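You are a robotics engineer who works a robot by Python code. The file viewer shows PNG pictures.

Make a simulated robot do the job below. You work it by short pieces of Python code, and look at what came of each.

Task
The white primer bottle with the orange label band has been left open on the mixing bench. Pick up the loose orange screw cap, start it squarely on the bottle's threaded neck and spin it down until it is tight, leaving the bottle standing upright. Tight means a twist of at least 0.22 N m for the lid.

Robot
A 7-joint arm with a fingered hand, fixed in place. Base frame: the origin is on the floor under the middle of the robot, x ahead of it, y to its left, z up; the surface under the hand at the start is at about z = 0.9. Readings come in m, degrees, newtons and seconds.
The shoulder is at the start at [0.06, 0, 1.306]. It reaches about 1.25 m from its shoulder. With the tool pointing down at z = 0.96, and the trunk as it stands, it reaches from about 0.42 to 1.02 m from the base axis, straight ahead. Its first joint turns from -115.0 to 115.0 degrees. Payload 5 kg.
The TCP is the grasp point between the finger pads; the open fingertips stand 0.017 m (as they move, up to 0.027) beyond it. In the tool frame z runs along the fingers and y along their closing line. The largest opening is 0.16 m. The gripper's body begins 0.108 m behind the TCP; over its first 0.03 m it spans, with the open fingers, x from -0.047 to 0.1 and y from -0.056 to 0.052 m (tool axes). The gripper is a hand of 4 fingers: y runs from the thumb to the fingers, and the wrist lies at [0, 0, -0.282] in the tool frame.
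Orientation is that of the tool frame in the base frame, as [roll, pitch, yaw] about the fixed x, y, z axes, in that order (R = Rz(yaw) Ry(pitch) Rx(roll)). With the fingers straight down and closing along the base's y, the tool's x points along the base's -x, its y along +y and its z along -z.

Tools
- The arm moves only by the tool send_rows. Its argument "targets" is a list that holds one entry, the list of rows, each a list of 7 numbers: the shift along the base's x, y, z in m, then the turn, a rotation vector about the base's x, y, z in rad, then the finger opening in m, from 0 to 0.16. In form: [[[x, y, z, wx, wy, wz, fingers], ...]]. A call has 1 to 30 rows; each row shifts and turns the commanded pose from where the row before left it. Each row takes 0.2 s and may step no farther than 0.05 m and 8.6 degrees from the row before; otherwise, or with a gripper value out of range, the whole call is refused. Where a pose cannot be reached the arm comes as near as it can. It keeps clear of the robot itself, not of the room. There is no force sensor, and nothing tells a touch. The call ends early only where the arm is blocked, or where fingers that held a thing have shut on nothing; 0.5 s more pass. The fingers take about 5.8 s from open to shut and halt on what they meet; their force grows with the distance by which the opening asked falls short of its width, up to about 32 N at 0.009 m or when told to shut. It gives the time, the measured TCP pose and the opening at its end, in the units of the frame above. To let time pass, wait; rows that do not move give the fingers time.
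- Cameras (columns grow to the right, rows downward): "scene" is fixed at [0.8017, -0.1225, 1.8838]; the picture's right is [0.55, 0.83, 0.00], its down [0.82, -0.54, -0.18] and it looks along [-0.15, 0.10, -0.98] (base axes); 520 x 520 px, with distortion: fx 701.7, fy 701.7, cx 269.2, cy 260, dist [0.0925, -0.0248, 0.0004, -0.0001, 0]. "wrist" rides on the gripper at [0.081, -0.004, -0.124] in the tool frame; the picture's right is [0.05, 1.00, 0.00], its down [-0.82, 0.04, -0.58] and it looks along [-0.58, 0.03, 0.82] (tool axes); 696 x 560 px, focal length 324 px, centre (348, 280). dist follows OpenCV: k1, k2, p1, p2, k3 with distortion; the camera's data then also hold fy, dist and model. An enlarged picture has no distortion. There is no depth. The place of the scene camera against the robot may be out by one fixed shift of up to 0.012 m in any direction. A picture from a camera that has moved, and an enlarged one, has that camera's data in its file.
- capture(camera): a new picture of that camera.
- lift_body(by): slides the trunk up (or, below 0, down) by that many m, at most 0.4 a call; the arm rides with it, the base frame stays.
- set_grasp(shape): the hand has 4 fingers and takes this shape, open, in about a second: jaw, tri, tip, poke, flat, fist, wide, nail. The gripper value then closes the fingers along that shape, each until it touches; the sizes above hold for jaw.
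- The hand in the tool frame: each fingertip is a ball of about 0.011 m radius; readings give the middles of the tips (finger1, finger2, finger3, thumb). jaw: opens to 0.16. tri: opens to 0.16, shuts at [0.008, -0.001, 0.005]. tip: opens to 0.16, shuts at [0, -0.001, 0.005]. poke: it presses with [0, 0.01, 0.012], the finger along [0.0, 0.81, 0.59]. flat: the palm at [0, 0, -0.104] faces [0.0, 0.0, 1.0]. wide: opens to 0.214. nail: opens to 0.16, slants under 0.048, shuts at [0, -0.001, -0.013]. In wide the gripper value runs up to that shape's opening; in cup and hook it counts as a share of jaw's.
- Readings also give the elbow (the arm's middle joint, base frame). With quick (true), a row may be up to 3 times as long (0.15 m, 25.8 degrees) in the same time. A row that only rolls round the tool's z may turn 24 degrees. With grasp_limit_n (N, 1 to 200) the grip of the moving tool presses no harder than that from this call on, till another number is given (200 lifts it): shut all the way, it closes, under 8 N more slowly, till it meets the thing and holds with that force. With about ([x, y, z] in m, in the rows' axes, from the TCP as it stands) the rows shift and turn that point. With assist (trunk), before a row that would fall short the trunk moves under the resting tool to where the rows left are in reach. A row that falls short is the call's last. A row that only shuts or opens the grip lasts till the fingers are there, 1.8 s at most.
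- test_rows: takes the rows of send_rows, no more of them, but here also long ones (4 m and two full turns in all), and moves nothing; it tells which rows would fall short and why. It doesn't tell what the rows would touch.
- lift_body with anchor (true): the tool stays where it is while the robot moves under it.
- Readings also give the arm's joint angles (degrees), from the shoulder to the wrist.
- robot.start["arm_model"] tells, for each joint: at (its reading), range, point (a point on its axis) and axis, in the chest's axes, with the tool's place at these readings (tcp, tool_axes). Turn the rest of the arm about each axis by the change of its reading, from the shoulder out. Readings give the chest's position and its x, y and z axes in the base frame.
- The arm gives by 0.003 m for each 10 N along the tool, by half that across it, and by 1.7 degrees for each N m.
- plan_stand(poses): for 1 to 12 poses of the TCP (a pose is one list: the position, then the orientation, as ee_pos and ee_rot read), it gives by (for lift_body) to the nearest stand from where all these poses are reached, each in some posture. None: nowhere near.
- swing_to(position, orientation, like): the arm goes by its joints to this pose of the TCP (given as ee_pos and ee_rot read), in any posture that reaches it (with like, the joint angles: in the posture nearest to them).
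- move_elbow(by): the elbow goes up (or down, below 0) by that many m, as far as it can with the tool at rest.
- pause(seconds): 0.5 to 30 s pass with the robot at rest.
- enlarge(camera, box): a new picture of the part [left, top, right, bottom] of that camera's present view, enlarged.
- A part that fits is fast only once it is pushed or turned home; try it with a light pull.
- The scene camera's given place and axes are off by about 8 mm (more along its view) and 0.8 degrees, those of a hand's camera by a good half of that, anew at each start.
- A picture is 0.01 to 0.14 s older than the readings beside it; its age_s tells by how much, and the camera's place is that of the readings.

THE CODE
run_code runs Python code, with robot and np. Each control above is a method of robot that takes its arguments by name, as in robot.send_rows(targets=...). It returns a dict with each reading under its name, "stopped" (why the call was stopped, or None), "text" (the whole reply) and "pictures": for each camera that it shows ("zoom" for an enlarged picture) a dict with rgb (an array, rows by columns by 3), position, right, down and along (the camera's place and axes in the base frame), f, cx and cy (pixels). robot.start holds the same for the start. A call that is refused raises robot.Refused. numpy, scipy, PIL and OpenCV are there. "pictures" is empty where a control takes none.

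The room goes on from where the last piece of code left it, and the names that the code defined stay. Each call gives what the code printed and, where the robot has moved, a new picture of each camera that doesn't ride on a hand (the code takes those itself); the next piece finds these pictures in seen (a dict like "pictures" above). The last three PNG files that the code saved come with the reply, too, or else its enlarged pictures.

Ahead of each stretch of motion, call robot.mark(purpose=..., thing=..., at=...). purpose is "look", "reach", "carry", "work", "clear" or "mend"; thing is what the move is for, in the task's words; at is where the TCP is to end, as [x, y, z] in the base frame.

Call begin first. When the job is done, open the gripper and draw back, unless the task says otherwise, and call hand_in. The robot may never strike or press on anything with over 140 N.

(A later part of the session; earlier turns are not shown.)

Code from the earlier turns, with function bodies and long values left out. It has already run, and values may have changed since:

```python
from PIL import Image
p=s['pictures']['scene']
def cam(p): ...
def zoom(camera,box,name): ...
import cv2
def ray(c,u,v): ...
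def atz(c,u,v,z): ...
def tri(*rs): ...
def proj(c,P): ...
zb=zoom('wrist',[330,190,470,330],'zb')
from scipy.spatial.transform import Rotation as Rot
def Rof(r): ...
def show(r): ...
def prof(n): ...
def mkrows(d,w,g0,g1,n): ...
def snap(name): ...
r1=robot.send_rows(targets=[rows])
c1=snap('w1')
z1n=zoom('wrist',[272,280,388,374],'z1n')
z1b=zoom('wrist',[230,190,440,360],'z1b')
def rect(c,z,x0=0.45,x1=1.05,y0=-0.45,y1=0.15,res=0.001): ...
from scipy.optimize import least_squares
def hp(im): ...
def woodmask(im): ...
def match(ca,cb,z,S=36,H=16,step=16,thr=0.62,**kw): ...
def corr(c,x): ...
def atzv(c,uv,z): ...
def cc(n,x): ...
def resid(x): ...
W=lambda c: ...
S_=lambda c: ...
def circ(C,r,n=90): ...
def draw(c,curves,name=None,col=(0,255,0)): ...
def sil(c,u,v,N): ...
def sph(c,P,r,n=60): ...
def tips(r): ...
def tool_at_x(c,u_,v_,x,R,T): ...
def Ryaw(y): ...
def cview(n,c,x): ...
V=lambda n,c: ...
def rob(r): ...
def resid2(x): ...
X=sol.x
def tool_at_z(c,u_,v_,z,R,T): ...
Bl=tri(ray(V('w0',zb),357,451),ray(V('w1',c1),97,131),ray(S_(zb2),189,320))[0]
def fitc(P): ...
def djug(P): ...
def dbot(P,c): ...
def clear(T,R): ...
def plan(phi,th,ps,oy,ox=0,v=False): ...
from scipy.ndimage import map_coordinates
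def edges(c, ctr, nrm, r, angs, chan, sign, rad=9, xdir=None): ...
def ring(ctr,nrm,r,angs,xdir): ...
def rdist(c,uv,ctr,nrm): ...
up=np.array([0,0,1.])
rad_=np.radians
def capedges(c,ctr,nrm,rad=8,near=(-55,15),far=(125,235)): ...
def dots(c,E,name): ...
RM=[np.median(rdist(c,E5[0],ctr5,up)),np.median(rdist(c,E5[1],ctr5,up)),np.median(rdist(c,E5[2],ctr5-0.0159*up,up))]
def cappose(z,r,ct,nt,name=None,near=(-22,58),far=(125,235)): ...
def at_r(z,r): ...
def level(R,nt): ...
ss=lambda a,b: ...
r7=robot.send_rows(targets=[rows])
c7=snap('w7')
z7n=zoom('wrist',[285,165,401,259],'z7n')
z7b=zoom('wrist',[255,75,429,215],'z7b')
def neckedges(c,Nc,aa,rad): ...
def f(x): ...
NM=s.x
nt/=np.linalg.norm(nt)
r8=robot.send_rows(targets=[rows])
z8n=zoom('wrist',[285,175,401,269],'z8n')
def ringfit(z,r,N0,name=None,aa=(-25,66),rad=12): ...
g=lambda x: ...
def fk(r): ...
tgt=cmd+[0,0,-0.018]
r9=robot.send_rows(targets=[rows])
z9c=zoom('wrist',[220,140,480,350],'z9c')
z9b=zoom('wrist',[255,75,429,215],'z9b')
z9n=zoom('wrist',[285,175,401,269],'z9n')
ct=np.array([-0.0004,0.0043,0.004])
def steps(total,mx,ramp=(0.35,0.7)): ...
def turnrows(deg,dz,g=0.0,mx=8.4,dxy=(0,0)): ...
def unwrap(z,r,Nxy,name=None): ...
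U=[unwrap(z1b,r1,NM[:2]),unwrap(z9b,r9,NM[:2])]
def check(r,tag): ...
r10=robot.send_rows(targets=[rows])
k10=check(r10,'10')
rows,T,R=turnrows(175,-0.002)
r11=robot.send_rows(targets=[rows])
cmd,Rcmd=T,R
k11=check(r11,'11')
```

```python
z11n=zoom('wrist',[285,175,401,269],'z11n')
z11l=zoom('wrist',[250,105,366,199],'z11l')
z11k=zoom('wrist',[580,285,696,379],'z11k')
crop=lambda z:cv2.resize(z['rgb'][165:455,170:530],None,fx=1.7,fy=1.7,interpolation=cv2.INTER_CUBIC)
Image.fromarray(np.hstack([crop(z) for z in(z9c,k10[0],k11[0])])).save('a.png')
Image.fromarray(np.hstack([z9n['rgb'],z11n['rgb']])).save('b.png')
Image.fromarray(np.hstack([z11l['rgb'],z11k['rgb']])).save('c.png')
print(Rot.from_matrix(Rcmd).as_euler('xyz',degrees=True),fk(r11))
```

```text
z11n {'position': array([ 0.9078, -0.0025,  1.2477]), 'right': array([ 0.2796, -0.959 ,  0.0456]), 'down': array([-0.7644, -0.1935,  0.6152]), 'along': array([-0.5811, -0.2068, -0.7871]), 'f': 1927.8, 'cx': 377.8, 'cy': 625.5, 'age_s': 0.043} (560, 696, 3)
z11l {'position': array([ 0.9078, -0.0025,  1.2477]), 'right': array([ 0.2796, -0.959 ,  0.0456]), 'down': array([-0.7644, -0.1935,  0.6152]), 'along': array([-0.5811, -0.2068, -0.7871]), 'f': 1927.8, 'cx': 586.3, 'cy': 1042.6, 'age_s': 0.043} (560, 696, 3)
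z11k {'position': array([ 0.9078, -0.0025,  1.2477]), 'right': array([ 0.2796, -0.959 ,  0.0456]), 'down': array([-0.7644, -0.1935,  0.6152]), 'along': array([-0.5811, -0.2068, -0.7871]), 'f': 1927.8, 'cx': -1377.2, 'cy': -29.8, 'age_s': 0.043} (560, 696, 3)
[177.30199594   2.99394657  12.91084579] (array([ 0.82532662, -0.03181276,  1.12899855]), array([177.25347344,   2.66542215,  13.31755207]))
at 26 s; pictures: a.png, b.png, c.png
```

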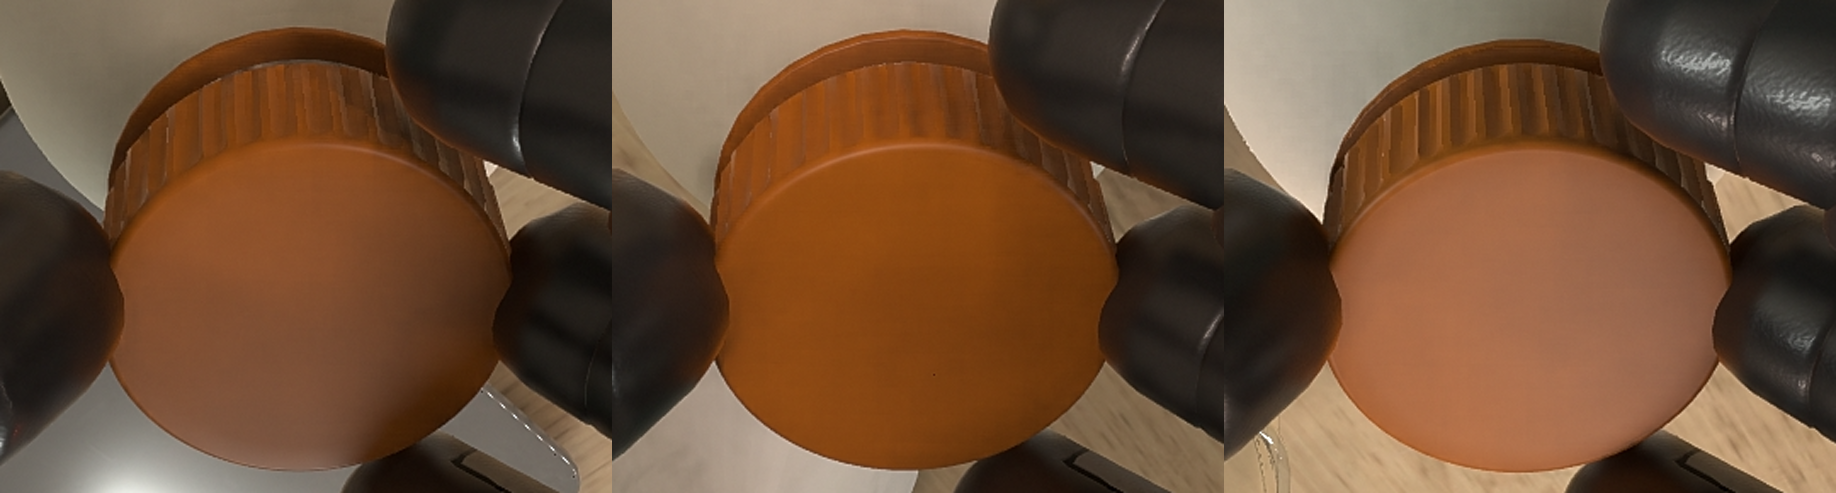

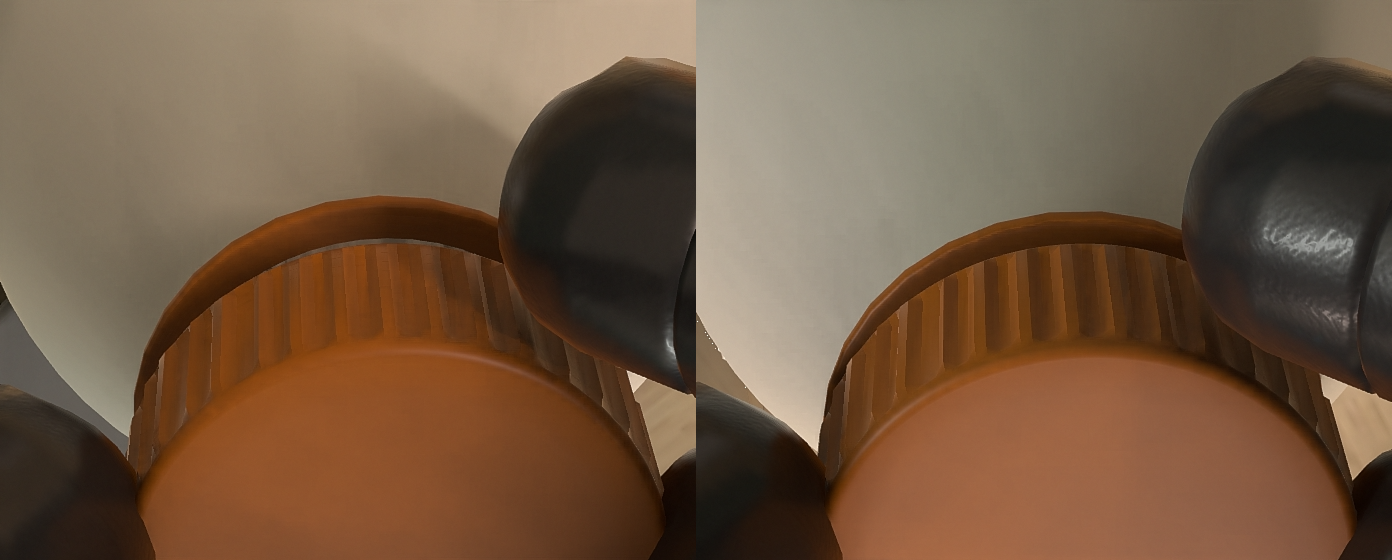

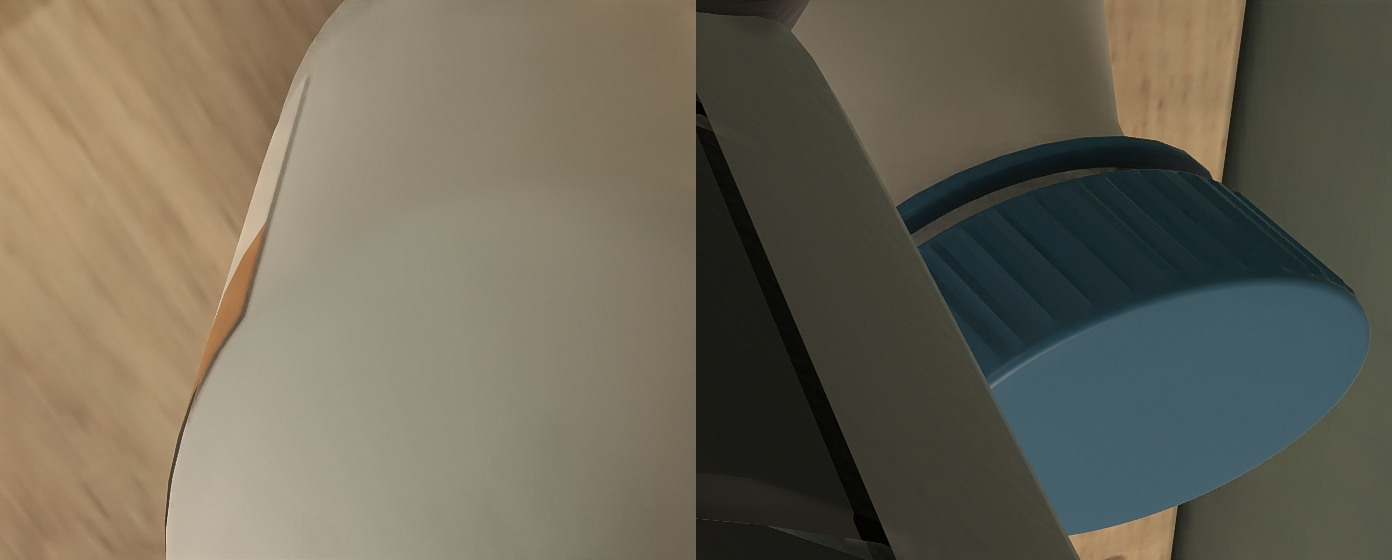

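```python
zbl=zoom('wrist',[440,150,660,327],'zbl')
print(Bl)
ims=[unwrap(zb,robot.start,Bl[:2]),unwrap(c1,r1,Bl[:2]),unwrap(k10[2],r10,Bl[:2]),unwrap(zbl,r11,Bl[:2])]
Image.fromarray(np.vstack(ims)).save('a.png')
# polygon phase of the collar
def ringphase(z,r,N0,aa):
    n=ringfit2(z,r,N0,aa);c=W(at_r(z,r));ctr=np.r_[n,N0[2]-NM[7]]
    E=edges(c,ctr,up,NM[5],rad_(np.arange(*aa,0.5)),'sat',-1,6,c['position']-ctr)
    Q=atzv(c,E,ctr[2])-ctr;a=np.unwrap(np.arctan2(Q[:,1],Q[:,0]));rr=np.hypot(Q[:,0],Q[:,1])
    rr=rr-np.polyval(np.polyfit(a-a.mean(),rr,4),a-a.mean())
    ks=np.arange(16,40);F=np.array([(rr*np.exp(1j*k*a)).mean() for k in ks]);k=ks[np.abs(F).argmax()]
    return k,{int(k):(round(abs(f)*1e6),round(np.degrees(np.angle(f))/k%(360/k),1)) for k,f in zip(ks,F) if k in(24,28,32)}
def ringfit2(z,r,N0,aa):
    c=W(at_r(z,r));n=N0[:2]
    for rad in(30,8):
        ctr=np.r_[n,N0[2]-NM[7]];E=edges(c,ctr,up,NM[5],rad_(np.arange(*aa,2.)),'sat',-1,rad,c['position']-ctr)
        n=least_squares(lambda x:(rdist(c,E,np.r_[x,ctr[2]],up)-NM[5])*1e4,n,loss='soft_l1',x_scale=1e-3).x
    return n
for z,r in((z1n,r1),(z7n,r7),(z8n,r8),(z9n,r9),(k10[0],r10),(z11n,r11)):
    print(ringphase(z,r,NM[:3],(-22,66)))
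```

```text
zbl {'position': array([ 0.9078, -0.0025,  1.2477]), 'right': array([ 0.2796, -0.959 ,  0.0456]), 'down': array([-0.7644, -0.1935,  0.6152]), 'along': array([-0.5811, -0.2068, -0.7871]), 'f': 1023.8, 'cx': -291.1, 'cy': 411.3, 'age_s': 0.043} (560, 696, 3)
[ 0.81188654 -0.24595528  1.12522488]
(np.int64(33), {24: (3, np.float64(13.6)), 28: (3, np.float64(0.1)), 32: (17, np.float64(2.9))})
(np.int64(33), {24: (1, np.float64(8.8)), 28: (3, np.float64(5.9)), 32: (19, np.float64(2.7))})
(np.int64(32), {24: (1, np.float64(10.7)), 28: (4, np.float64(6.7)), 32: (22, np.float64(2.9))})
(np.int64(33), {24: (3, np.float64(10.4)), 28: (5, np.float64(5.6)), 32: (21, np.float64(2.4))})
(np.int64(33), {24: (2, np.float64(6.4)), 28: (3, np.float64(3.3)), 32: (17, np.float64(1.3))})
(np.int64(33), {24: (1, np.float64(0.7)), 28: (3, np.float64(0.5)), 32: (22, np.float64(11.2))})
at 26 s; pictures: zbl.png, a.png
```

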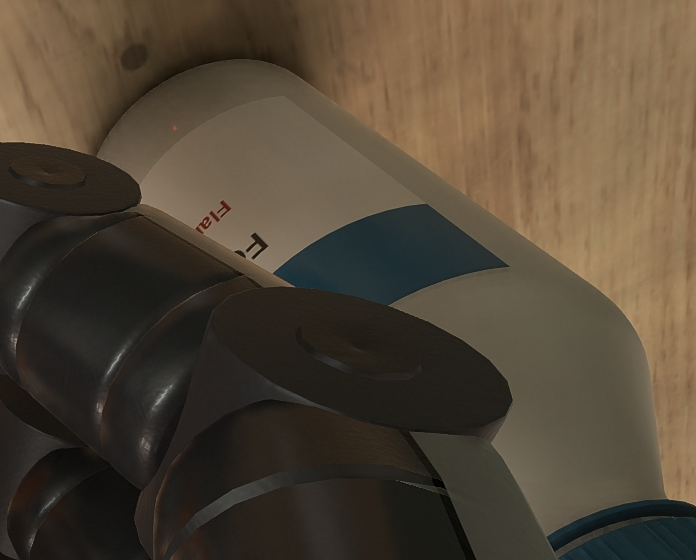

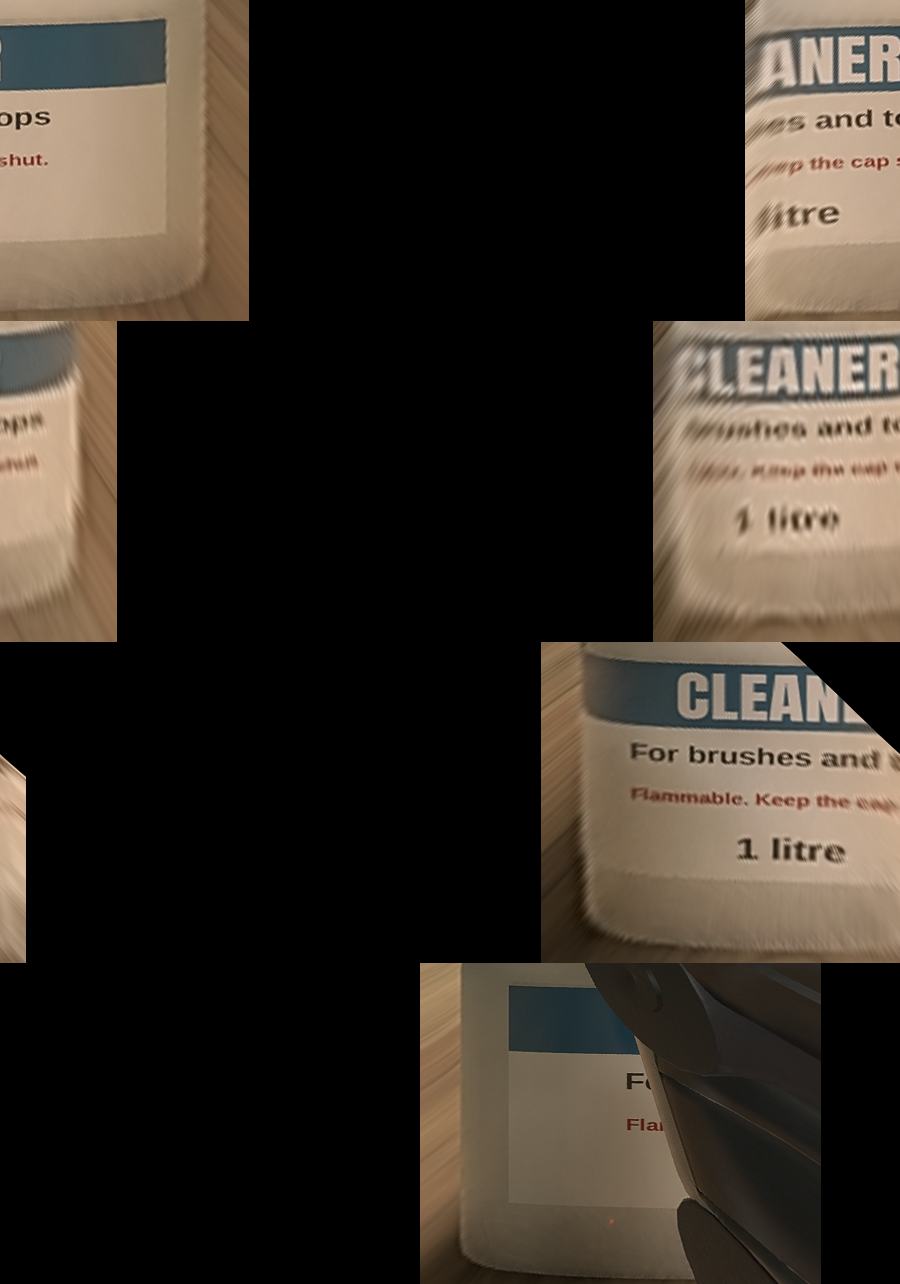

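```python
tgt=cmd+[0,0,-0.007]
rows=mkrows(tgt-cmd,[0,0,0],0,0,5)
robot.mark(purpose='work',thing='orange screw cap',at=tgt.tolist())
r12=robot.send_rows(targets=[rows],grasp_limit_n=30);cmd=tgt
show(r12);print(cmd,fk(r12))
z12n=zoom('wrist',[285,175,401,269],'z12n')
z12c=zoom('wrist',[220,140,480,350],'z12c')
z12l=zoom('wrist',[250,105,366,199],'z12l')
print(ringphase(z12n,r12,NM[:3],(-20,66)))
Image.fromarray(np.hstack([k11[0]['rgb'],z12c['rgb']])).save('a.png')
Image.fromarray(np.hstack([z11n['rgb'],z12n['rgb']])).save('b.png')
Image.fromarray(np.hstack([z11l['rgb'],z12l['rgb']])).save('c.png')
```

```text
stopped None
clock 27.8
ee_pos [0.8253, -0.0326, 1.1264]
ee_rot [176.7, 2.4, 13.2]
finger_gap 0.0294
fingertips [[0.0297, 0.0122, 0.0024], [0.0002, 0.0367, 0.0076], [-0.03, 0.0156, 0.0032], [0.0004, -0.0221, 0.0013]]
joint angles [-16.6, 46.6, -28.4, 82.0, 19.4, 58.2, 61.8]
chest position [-0.0011, 0.0008, 1.3066]
[ 0.824081   -0.03194107  1.11760902] (array([ 0.82614535, -0.03207408,  1.12615152]), array([176.80702261,   2.58696754,  13.33503828]))
z12n {'position': array([ 0.9078, -0.0013,  1.245 ]), 'right': array([ 0.2824, -0.9578,  0.0542]), 'down': array([-0.7652, -0.1907,  0.6149]), 'along': array([-0.5786, -0.2151, -0.7867]), 'f': 1927.8, 'cx': 377.8, 'cy': 625.5, 'age_s': 0.033} (560, 696, 3)
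z12c {'position': array([ 0.9078, -0.0013,  1.245 ]), 'right': array([ 0.2824, -0.9578,  0.0542]), 'down': array([-0.7652, -0.1907,  0.6149]), 'along': array([-0.5786, -0.2151, -0.7867]), 'f': 862.9, 'cx': 342.7, 'cy': 373.3, 'age_s': 0.033} (560, 696, 3)
z12l {'position': array([ 0.9078, -0.0013,  1.245 ]), 'right': array([ 0.2824, -0.9578,  0.0542]), 'down': array([-0.7652, -0.1907,  0.6149]), 'along': array([-0.5786, -0.2151, -0.7867]), 'f': 1927.8, 'cx': 586.3, 'cy': 1042.6, 'age_s': 0.033} (560, 696, 3)
(np.int64(16), {24: (4, np.float64(14.9)), 28: (15, np.float64(0.8)), 32: (30, np.float64(4.9))})
at 28 s; pictures: scene, a.png, b.png, c.png
```

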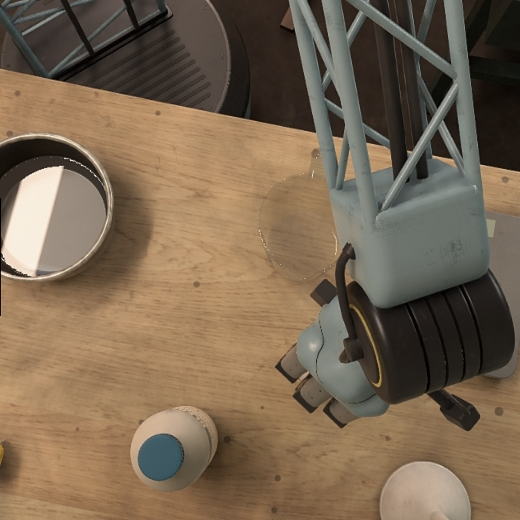

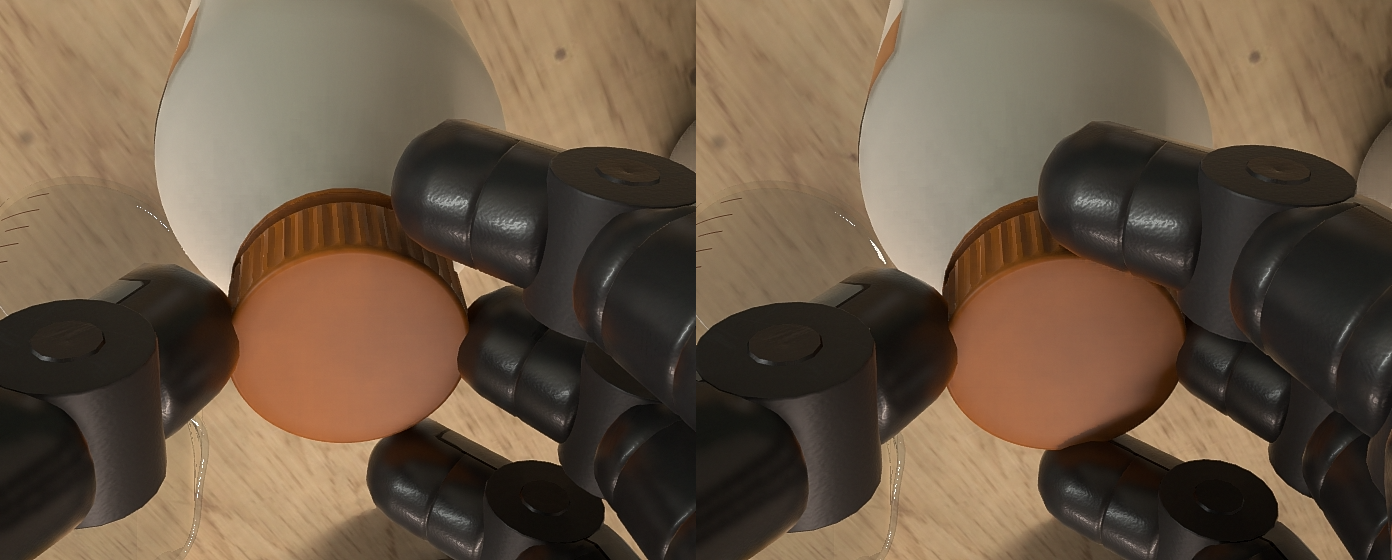

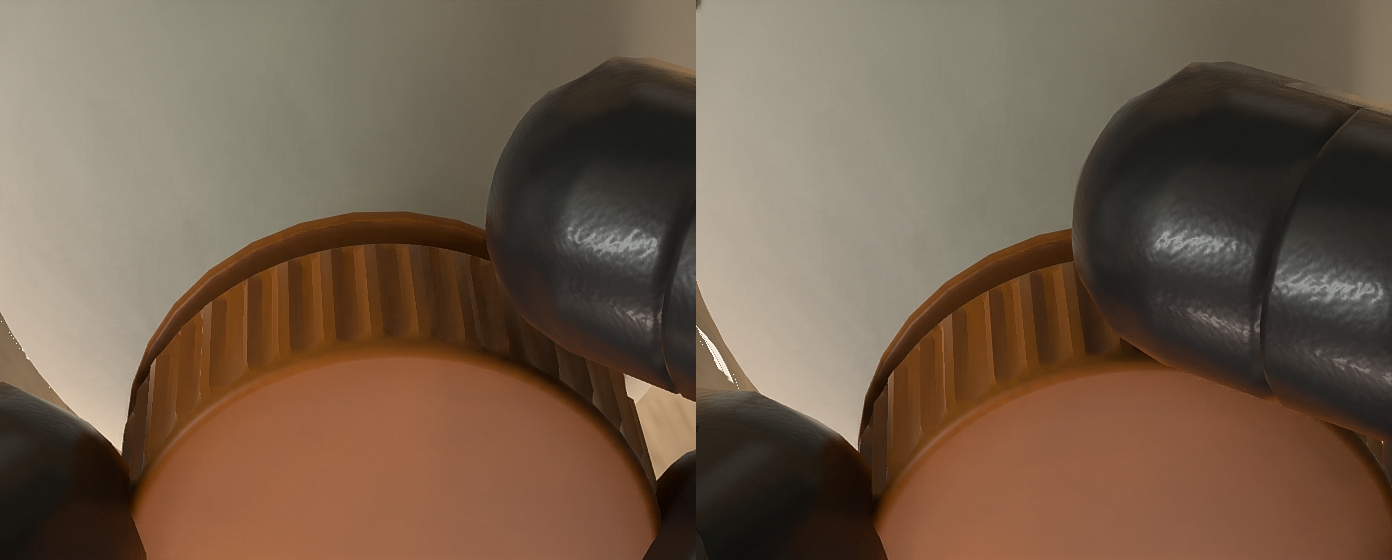

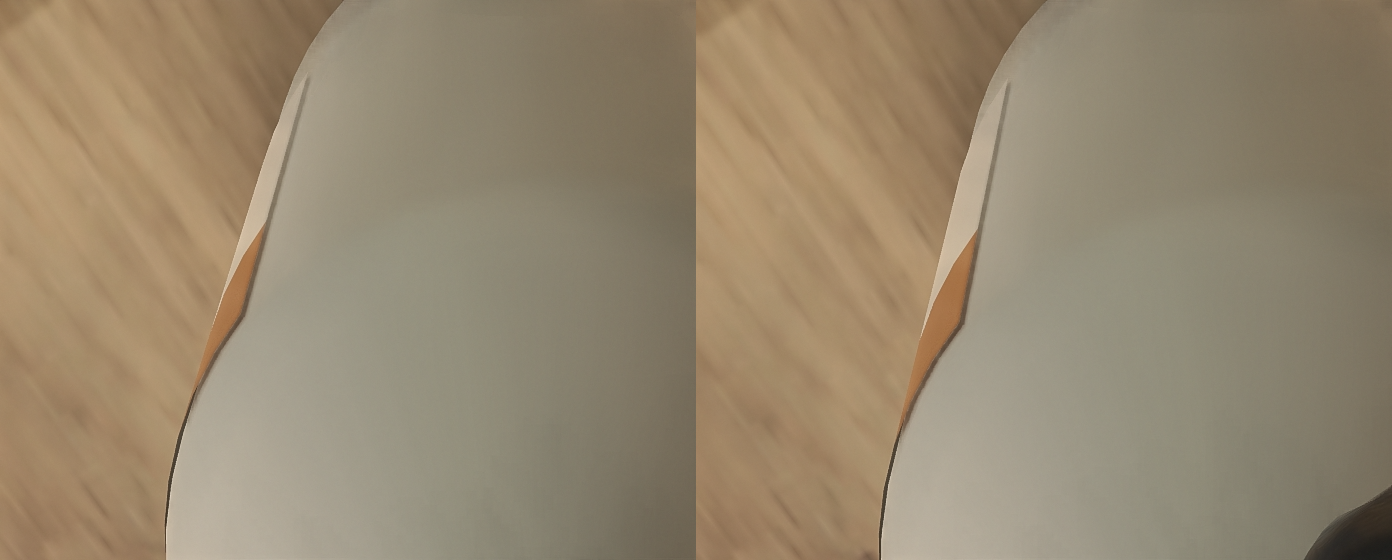

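```python
z12b=zoom('wrist',[255,75,429,215],'z12b')
def basefit(z,r,name=None):
    c=W(at_r(z,r));n=NM[:2].copy()
    im=cv2.GaussianBlur(c['rgb'].astype(np.float32),(0,0),1.0)
    c2_=dict(c);c2_['rgb']=c['rgb'][...,[0,2,1]]   # red against blue
    for rad in(14,6):
        ctr=np.r_[n,0.904];E=edges(c2_,ctr,up,0.0436,rad_(np.arange(-55,56,2.)),'sat',+1,rad,c['position']-ctr)
        s=least_squares(lambda x:(rdist(c,E,np.r_[x,ctr[2]],up)-0.0436)*1e4,n,loss='cauchy',f_scale=2,x_scale=1e-3);n=s.x
    if name: dots(c,[E],name)
    return n,np.median(np.abs(s.fun))
for tag,zb_,zn_,r,aa in(('7',z7b,z7n,r7,(-22,70)),('9',z9b,z9n,r9,(-22,70)),('10',k10[1],k10[0],r10,(-18,70)),('11',k11[1],z11n,r11,(-18,70)),('12',z12b,z12n,r12,(16,74))):
    b,e=basefit(zb_,r,'a' if tag=='12' else None);t=ringfit2(zn_,r,NM[:3],aa)
    print(tag,'base',b.round(4),round(e,1),'collar',t.round(4),'lean mm',((t-b)*1e3).round(1),'in tool',(Rof(r).T@np.r_[t-b,0]*1e3)[:2].round(1))
```

```text
z12b {'position': array([ 0.9078, -0.0013,  1.245 ]), 'right': array([ 0.2824, -0.9578,  0.0542]), 'down': array([-0.7652, -0.1907,  0.6149]), 'along': array([-0.5786, -0.2151, -0.7867]), 'f': 1294.4, 'cx': 372.0, 'cy': 820.0, 'age_s': 0.033} (560, 696, 3)
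7 base [ 0.8259 -0.0383] 0.5 collar [ 0.8253 -0.0377] lean mm [-0.6  0.6] in tool [-0.6  0.6]
9 base [ 0.8246 -0.0377] 0.3 collar [ 0.8245 -0.0354] lean mm [-0.1  2.2] in tool [-2.2  0.2]
10 base [ 0.824  -0.0387] 0.1 collar [ 0.8262 -0.0384] lean mm [2.2 0.3] in tool [-2.2 -0. ]
11 base [ 0.8261 -0.036 ] 0.5 collar [ 0.8232 -0.0372] lean mm [-2.9 -1.3] in tool [-3.1  0.6]
12 base [ 0.8271 -0.0383] 0.5 collar [ 0.8222 -0.0379] lean mm [-5.   0.5] in tool [-4.7 -1.6]
at 28 s; pictures: z12b.png, a.png
```

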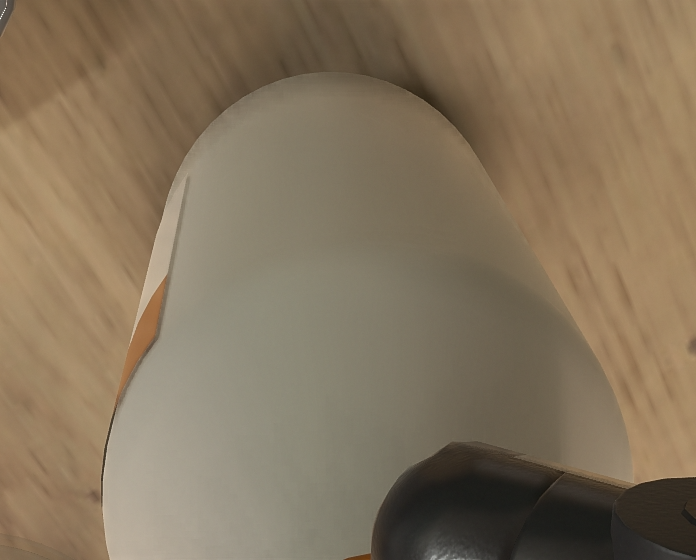

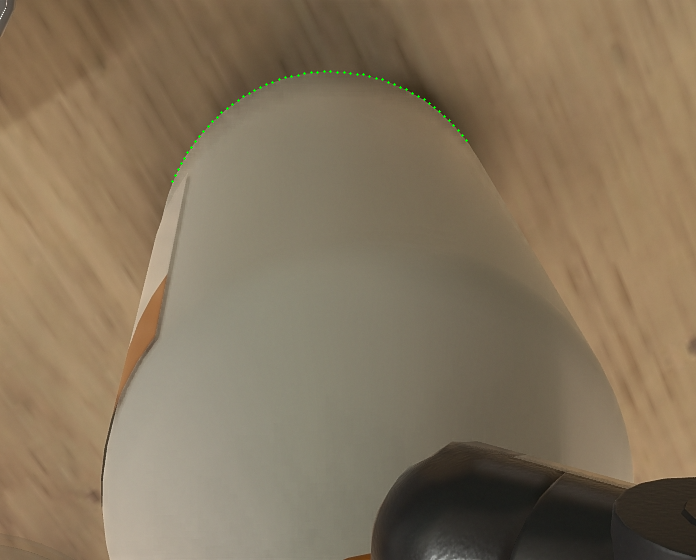

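```python
ct=np.array([-0.0006,0.0070,0.002])
Rl=Ryaw(13)
sh=-0.0028*Rl[:,1]+0.0012*Rl[:,0]+[0,0,-0.002]
rows=mkrows(sh,[0,0,0],0,0,2);cmd=cmd+sh
rw,T,R=turnrows(10,-0.0002,mx=3)
robot.mark(purpose='work',thing='orange screw cap',at=T.tolist())
r13=robot.send_rows(targets=[rows+rw]);cmd,Rcmd=T,R
def q(box): return robot.enlarge(camera='wrist',box=box)['pictures']['zoom']
def look(r,prev):
    show(r);print('cmd',cmd.round(4),Rot.from_matrix(Rcmd).as_euler('xyz',degrees=True).round(2),fk(r))
    Z=dict(n=q([285,175,401,269]),c=q([220,140,480,350]),l=q([250,105,366,199]),b=q([255,75,429,215]))
    b,e=basefit(Z['b'],r);t=(np.array(r['ee_pos'])+Rof(r)@ct)[:2]
    print('base',b.round(4),round(e,1),'lean tool',(Rof(r).T@np.r_[t-b,0]*1e3)[:2].round(1))
    for k,nm in zip('cnl','abc'): Image.fromarray(np.hstack([prev[k]['rgb'],Z[k]['rgb']])).save(nm+'.png')
    return Z
Z12=dict(n=z12n,c=z12c,l=z12l,b=z12b)
Z13=look(r13,Z12)
```

```text
stopped None
clock 29.6
ee_pos [0.8281, -0.0292, 1.1263]
ee_rot [176.2, 2.6, 3.3]
finger_gap 0.0294
fingertips [[0.0297, 0.0122, 0.0024], [0.0003, 0.0377, 0.0064], [-0.0295, 0.0162, 0.0034], [0.0004, -0.0221, 0.0013]]
joint angles [-17.9, 47.7, -30.6, 80.9, 21.1, 59.7, 71.0]
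chest position [-0.0008, 0.0009, 1.3064]
cmd [ 0.8259 -0.0289  1.1154] [177.3    2.99   2.91] (array([ 0.82866338, -0.02963303,  1.12616933]), array([176.30078793,   2.60541531,   3.32871791]))
base [ 0.8278 -0.0376] 0.1 lean tool [ 0.1 -1.2]
at 30 s; pictures: scene, a.png, b.png, c.png
```

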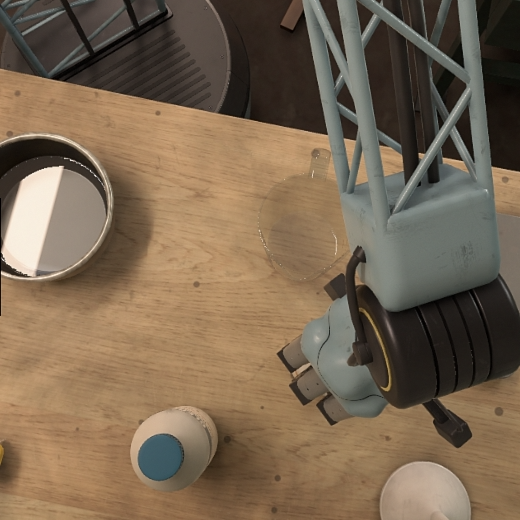

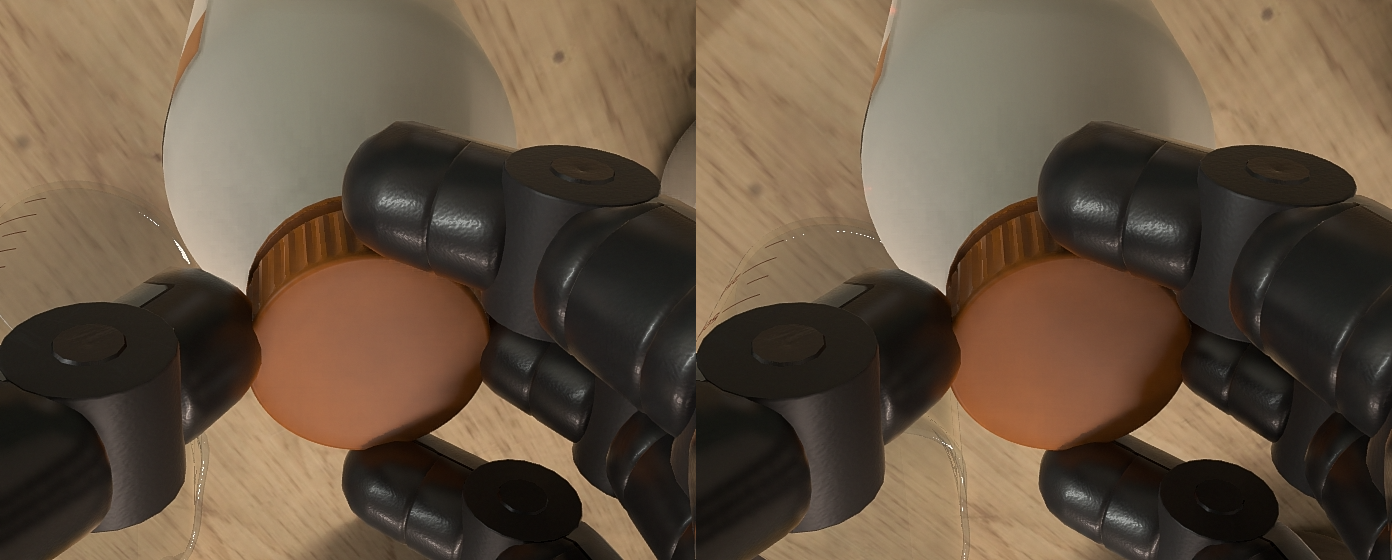

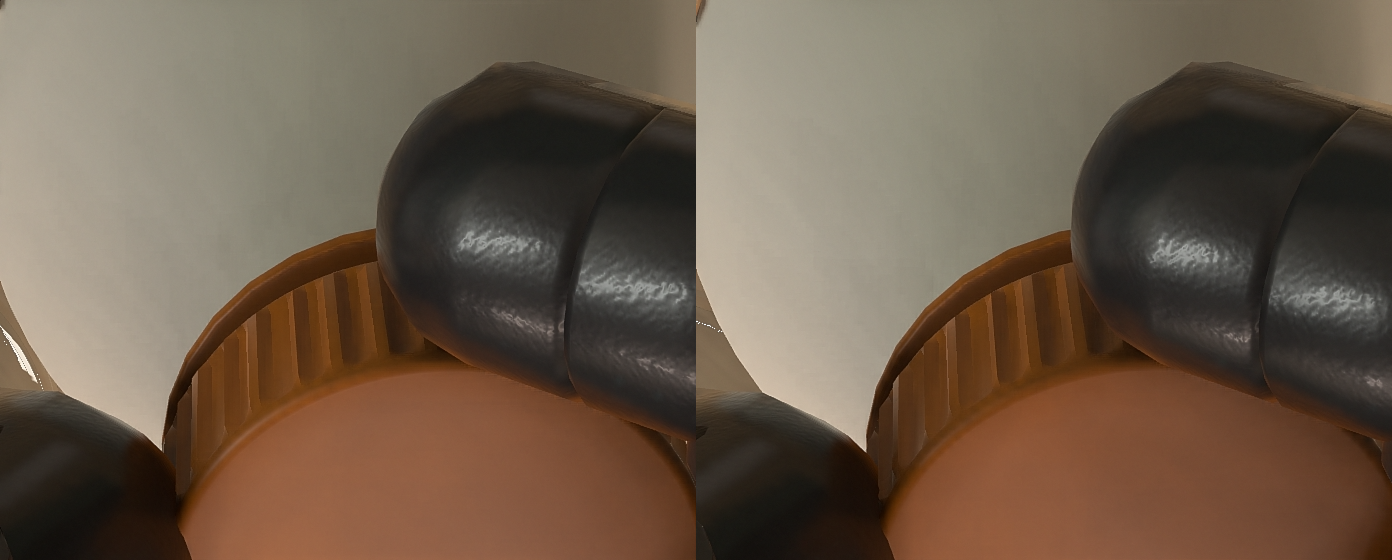

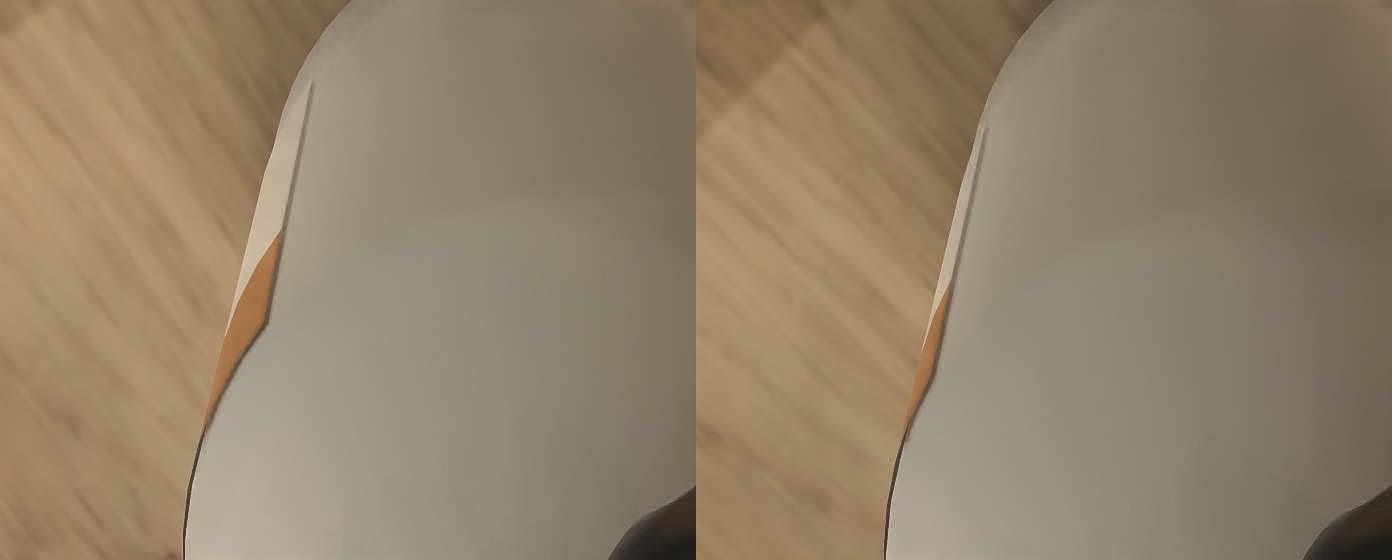

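```python
def az(zl,zb_,r,pts,ctt,zs=(1.047,1.0145,0.9385)):
    c=W(at_r(zl,r));b,_=basefit(zb_,r);t=(np.array(r['ee_pos'])+Rof(r)@ctt)[:2];o=[]
    for uv,z in zip(pts,zs):
        P=atz(c,*uv,z)[:2]-(b+(t-b)*(z-0.9)/0.225);o.append((round(float(np.degrees(np.arctan2(P[1],P[0]))),1),round(float(np.linalg.norm(P)),4)))
    return o
print(az(z11l,k11[1],r11,[(243,315),(263,229),(307,75)],[-0.001,0.0035,0.003]))
print(az(z12l,z12b,r12,[(266,322),(280,231),(311,83)],ct))
print(az(Z13['l'],Z13['b'],r13,[(237,372),(254,286),(290,128)],ct+[0,0.0006,0]))
print('other edge at start',az(z9b,z9b,r9,[(184,282),(196,225),(224,115)],[-0.001,0.004,0.003]))
```

```text
[(65.4, 0.043), (66.6, 0.0433), (65.8, 0.0436)]
[(64.3, 0.043), (64.8, 0.0434), (65.1, 0.0435)]
[(62.5, 0.0432), (64.1, 0.0432), (64.1, 0.0433)]
other edge at start [(-51.7, 0.0435), (-51.7, 0.0437), (-56.1, 0.0457)]
at 30 s; pictures: none, as the robot has not moved
```

```python
def phases(Z):
    c=W(at_r(Z['c'],r13));ctr=np.array(r13['ee_pos'])+Rof(r13)@[-0.0006,0.0072,0.0012];xd=c['position']-ctr
    for rad in(10,5):
        E=edges(c,ctr,up,0.0216,rad_(np.arange(112,178,2.)),'sat',-1,rad,xd)
        ctr[:2]=least_squares(lambda x:(rdist(c,E,np.r_[x,ctr[2]],up)-RM[0])*1e4,ctr[:2],loss='soft_l1',x_scale=1e-3).x
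    c=W(at_r(Z['n'],r13));a=rad_(np.arange(16,66,0.25))
    g=np.log(Z['n']['rgb'].astype(float).sum(-1)+10);v=0
    for dz in np.arange(0.006,0.0131,0.001):
        uv=proj(c,ring(ctr-dz*up,up,0.0217,a,xd));v=v+map_coordinates(g,[uv[:,1],uv[:,0]],order=1)
    v=np.abs(np.gradient(v));v=(v-v.mean())*np.hanning(len(a))
    a2=rad_(np.arange(14,72,0.5));cc_=ctr-0.0205*up
    E=edges(c,cc_,up,NM[5],a2,'sat',-1,14,xd);Q=atzv(c,E,cc_[2])-cc_;rr=np.hypot(Q[:,0],Q[:,1]);m=rr.mean()
    rr=rr-np.polyval(np.polyfit(a2,rr,3),a2);F=(rr*np.exp(32j*a2)).mean()
    return dict(ctr=(Rof(r13).T@(ctr-r13['ee_pos']))[:2].round(4),collar=round(np.degrees(np.angle(F))/32%11.25,1),amp=round(abs(F)*1e6),rm=round(m*1e3,2)),v
def riblag(v0,v1):
    k=np.correlate(v1,v0,'full');i0=len(v0)-1;return (np.argmax(k[i0-17:i0+18])-17)*0.25
p12,v12=phases(Z12);p13,v13=phases(Z13);print(p12,p13,riblag(v12,v13))
ct=np.array([-0.0006,0.0075,0.002])
rows,T,R=turnrows(17,-0.0002,mx=6)
robot.mark(purpose='work',thing='orange screw cap',at=T.tolist())
r14=robot.send_rows(targets=[rows]);cmd,Rcmd=T,R
Z14=look(r14,Z13);p14,v14=phases(Z14);print(p14,riblag(v13,v14))
```

```text
{'ctr': array([-0.001 ,  0.0074]), 'collar': np.float64(7.8), 'amp': 21, 'rm': np.float64(22.01)} {'ctr': array([-0.0011,  0.0082]), 'collar': np.float64(5.0), 'amp': 21, 'rm': np.float64(22.16)} 1.75
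stopped None
clock 30.9
ee_pos [0.8315, -0.0307, 1.1264]
ee_rot [176.4, 2.7, -13.3]
finger_gap 0.0285
fingertips [[0.0297, 0.0122, 0.0024], [-0.0002, 0.0391, 0.0083], [-0.0303, 0.0151, 0.0029], [0.0, -0.0203, 0.0026]]
joint angles [-18.9, 49.3, -33.7, 79.4, 24.7, 62.2, 85.1]
chest position [-0.0008, 0.0005, 1.3064]
cmd [ 0.8281 -0.0293  1.1152] [177.3    2.99 -14.09] (array([ 0.83131401, -0.03080599,  1.12578844]), array([176.43034997,   2.56650292, -13.19687935]))
base [ 0.828  -0.0401] 0.3 lean tool [ 0.6 -2.3]
{'ctr': array([-0.0015,  0.0096]), 'collar': np.float64(2.0), 'amp': 21, 'rm': np.float64(22.3)} 1.75
at 31 s; pictures: scene, a.png, b.png, c.png
```

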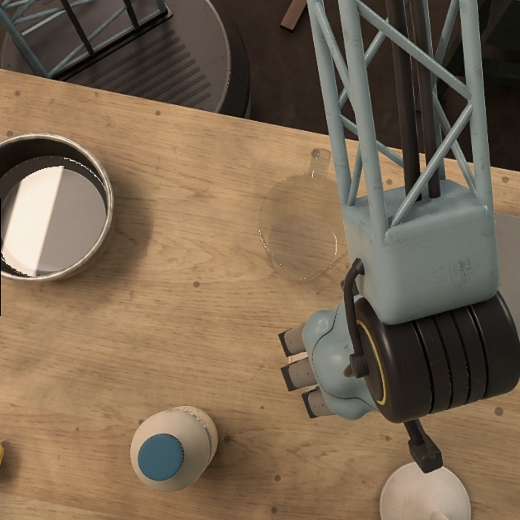

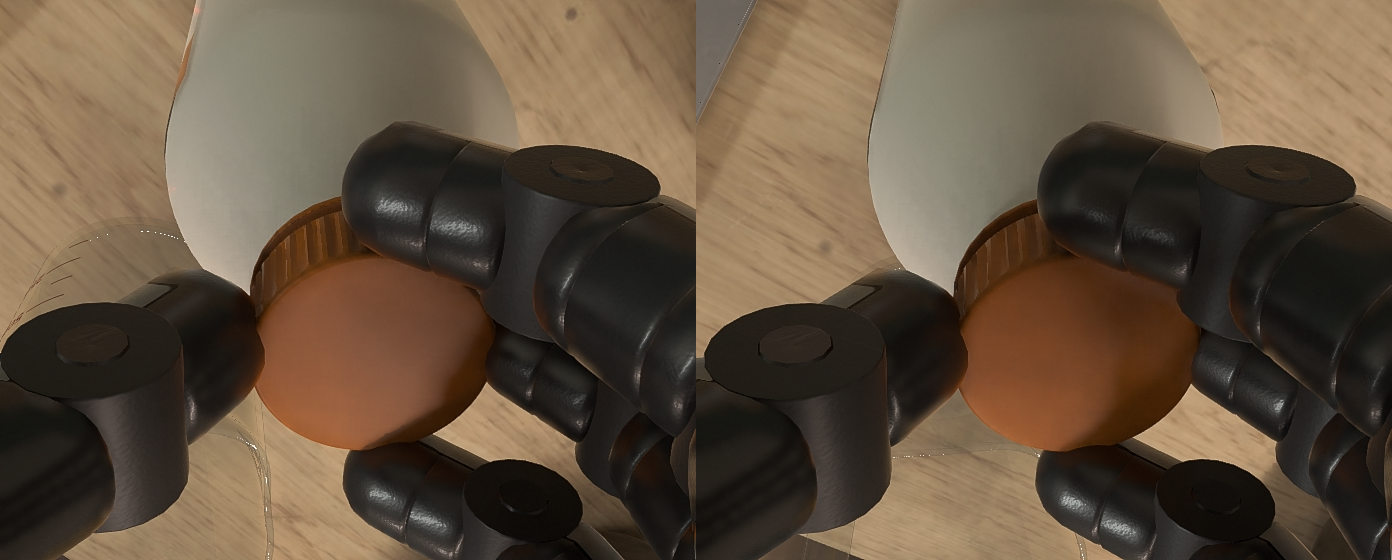

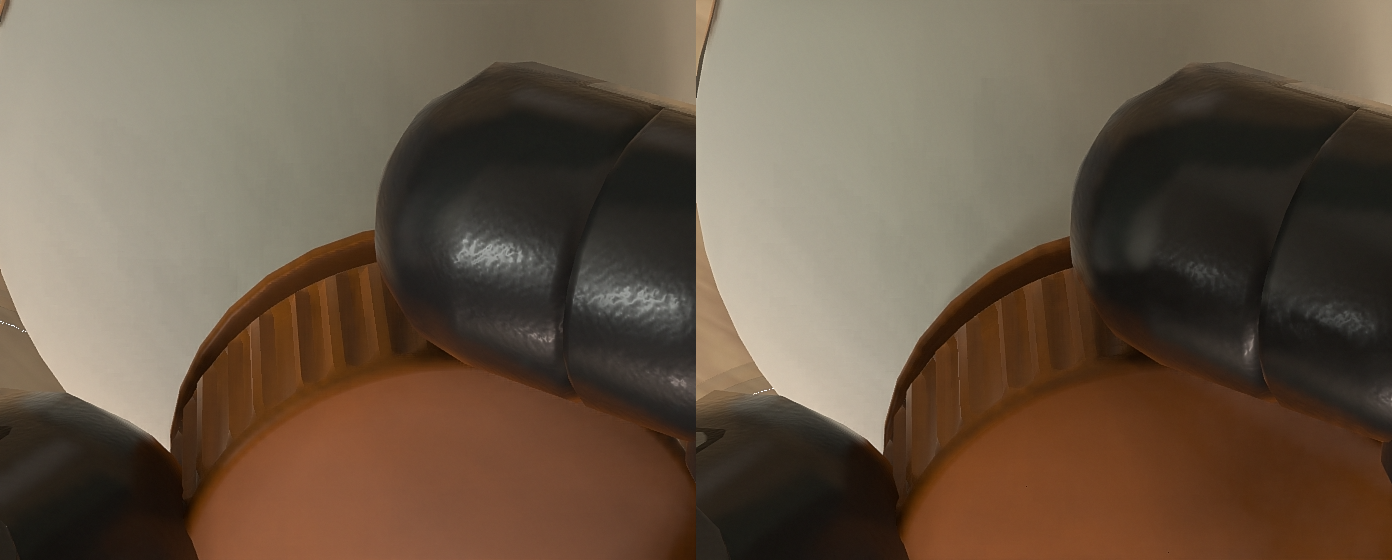

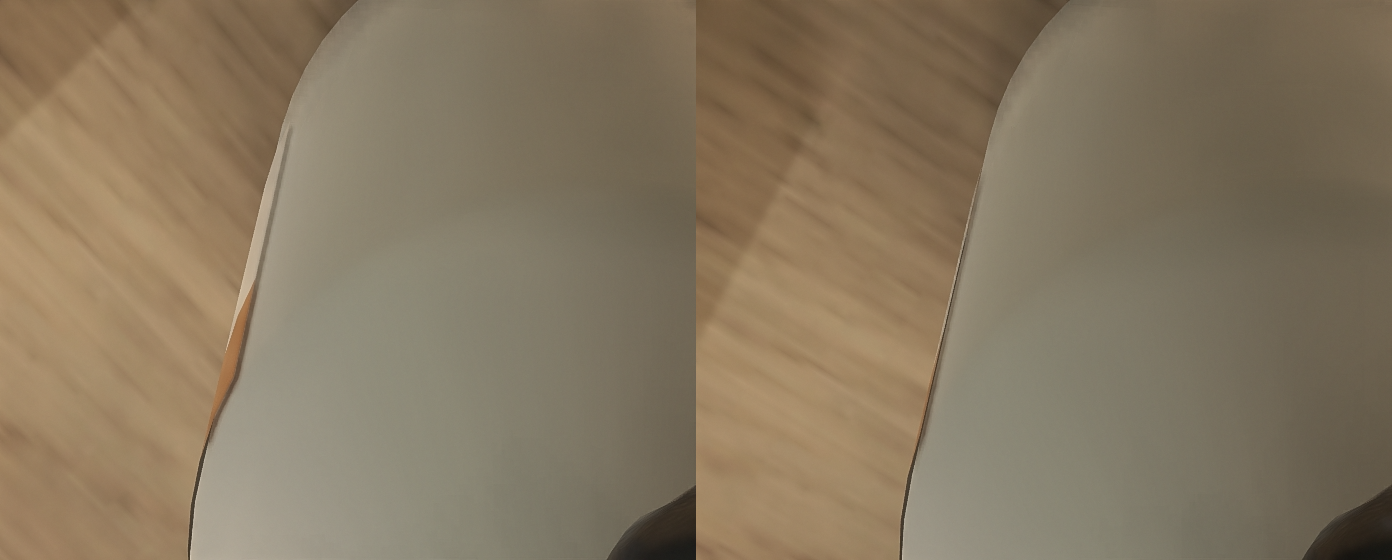

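```python
c14=snap('w14')
kw=dict(x0=0.66,x1=1.02,y0=-0.24,y1=0.12,res=0.0007)
def refine(cw,r):
    c=W(at_r(cw,r));ref=S_(p);m=match(ref,c,X[12],S=12,H=20,step=14,thr=0.55,**kw)
    P=atzv(ref,m[:,:2],X[12])
    f=lambda x:np.r_[rob(((proj(corr(c,x),P)-m[:,2:])/0.4).ravel())*0.5,x[:3]/np.radians(.1),x[3:]/0.0008]
    s=least_squares(f,np.zeros(6),x_scale=1e-3);return s.x,len(m)
def base2(z,r,x):
    c=corr(W(at_r(z,r)),x);n=NM[:2].copy();c2_=dict(c);c2_['rgb']=c['rgb'][...,[0,2,1]]
    for rad in(16,6):
        ctr=np.r_[n,0.904];E=edges(c2_,ctr,up,0.0436,rad_(np.arange(-55,56,2.)),'sat',+1,rad,c['position']-ctr)
        n=least_squares(lambda x:(rdist(c,E,np.r_[x,ctr[2]],up)-0.0436)*1e4,n,loss='cauchy',f_scale=2,x_scale=1e-3).x
    return n
for tag,cw,zb_,r in(('7',c7,z7b,r7),('10',k10[2],k10[1],r10),('11',k11[2],k11[1],r11),('14',c14,Z14['b'],r14)):
    x,n=refine(cw,r);print(tag,n,x.round(4),base2(zb_,r,x).round(4))
# collar heading in base azimuth
for tag,Z,r in(('9',dict(c=z9c,n=z9n),r9),('11',dict(c=k11[0],n=z11n),r11),('12',Z12,r12),('13',Z13,r13),('14',Z14,r14)):
    c=W(at_r(Z['n'],r));cty={'9':0.004,'11':0.0036,'12':0.0074,'13':0.0082,'14':0.0096}[tag]
    ctr=np.array(r['ee_pos'])+Rof(r)@[-0.001,cty,0.003 if tag in('9','11') else 0.0012]-(0.0235 if tag=='9' else 0.0205)*up
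    a2=rad_(np.arange(16,72,0.5));E=edges(c,ctr,up,0.0223,a2,'sat',-1,14,c['position']-ctr);Q=atzv(c,E,ctr[2])-ctr
    rr=np.hypot(Q[:,0],Q[:,1]);a=np.unwrap(np.arctan2(Q[:,1],Q[:,0]));m=rr.mean();rr=rr-np.polyval(np.polyfit(a2,rr,3),a2);F=(rr*np.exp(32j*a)).mean()
    print(tag,round(np.degrees(np.angle(F))/32%11.25,1),round(abs(F)*1e6),round(m,4))
z14r=zoom('wrist',[340,105,456,199],'z14r')
```

```text
7 353 [-0.0008  0.0016  0.0016  0.0018  0.0001 -0.0003] [ 0.8233 -0.0381]
10 292 [-0.0012  0.0025 -0.004   0.0004  0.0005 -0.    ] [ 0.8247 -0.0379]
11 271 [-0.0012  0.003   0.0009  0.0017 -0.0001  0.0009] [ 0.8261 -0.039 ]
14 244 [-0.0018  0.0035 -0.0032  0.0013  0.0007  0.0011] [ 0.8259 -0.0418]
9 1.7 20 0.0218
11 10.5 21 0.0219
12 10.4 20 0.0221
13 8.8 22 0.0221
14 1.4 20 0.0221
z14r {'position': array([ 0.9176, -0.0391,  1.2438]), 'right': array([-0.1765, -0.9826,  0.057 ]), 'down': array([-0.7692,  0.1738,  0.6149]), 'along': array([-0.6142,  0.0647, -0.7866]), 'f': 1927.8, 'cx': 50.1, 'cy': 1042.6, 'age_s': 0.049} (560, 696, 3)
at 31 s; pictures: w14.png, z14r.png
```

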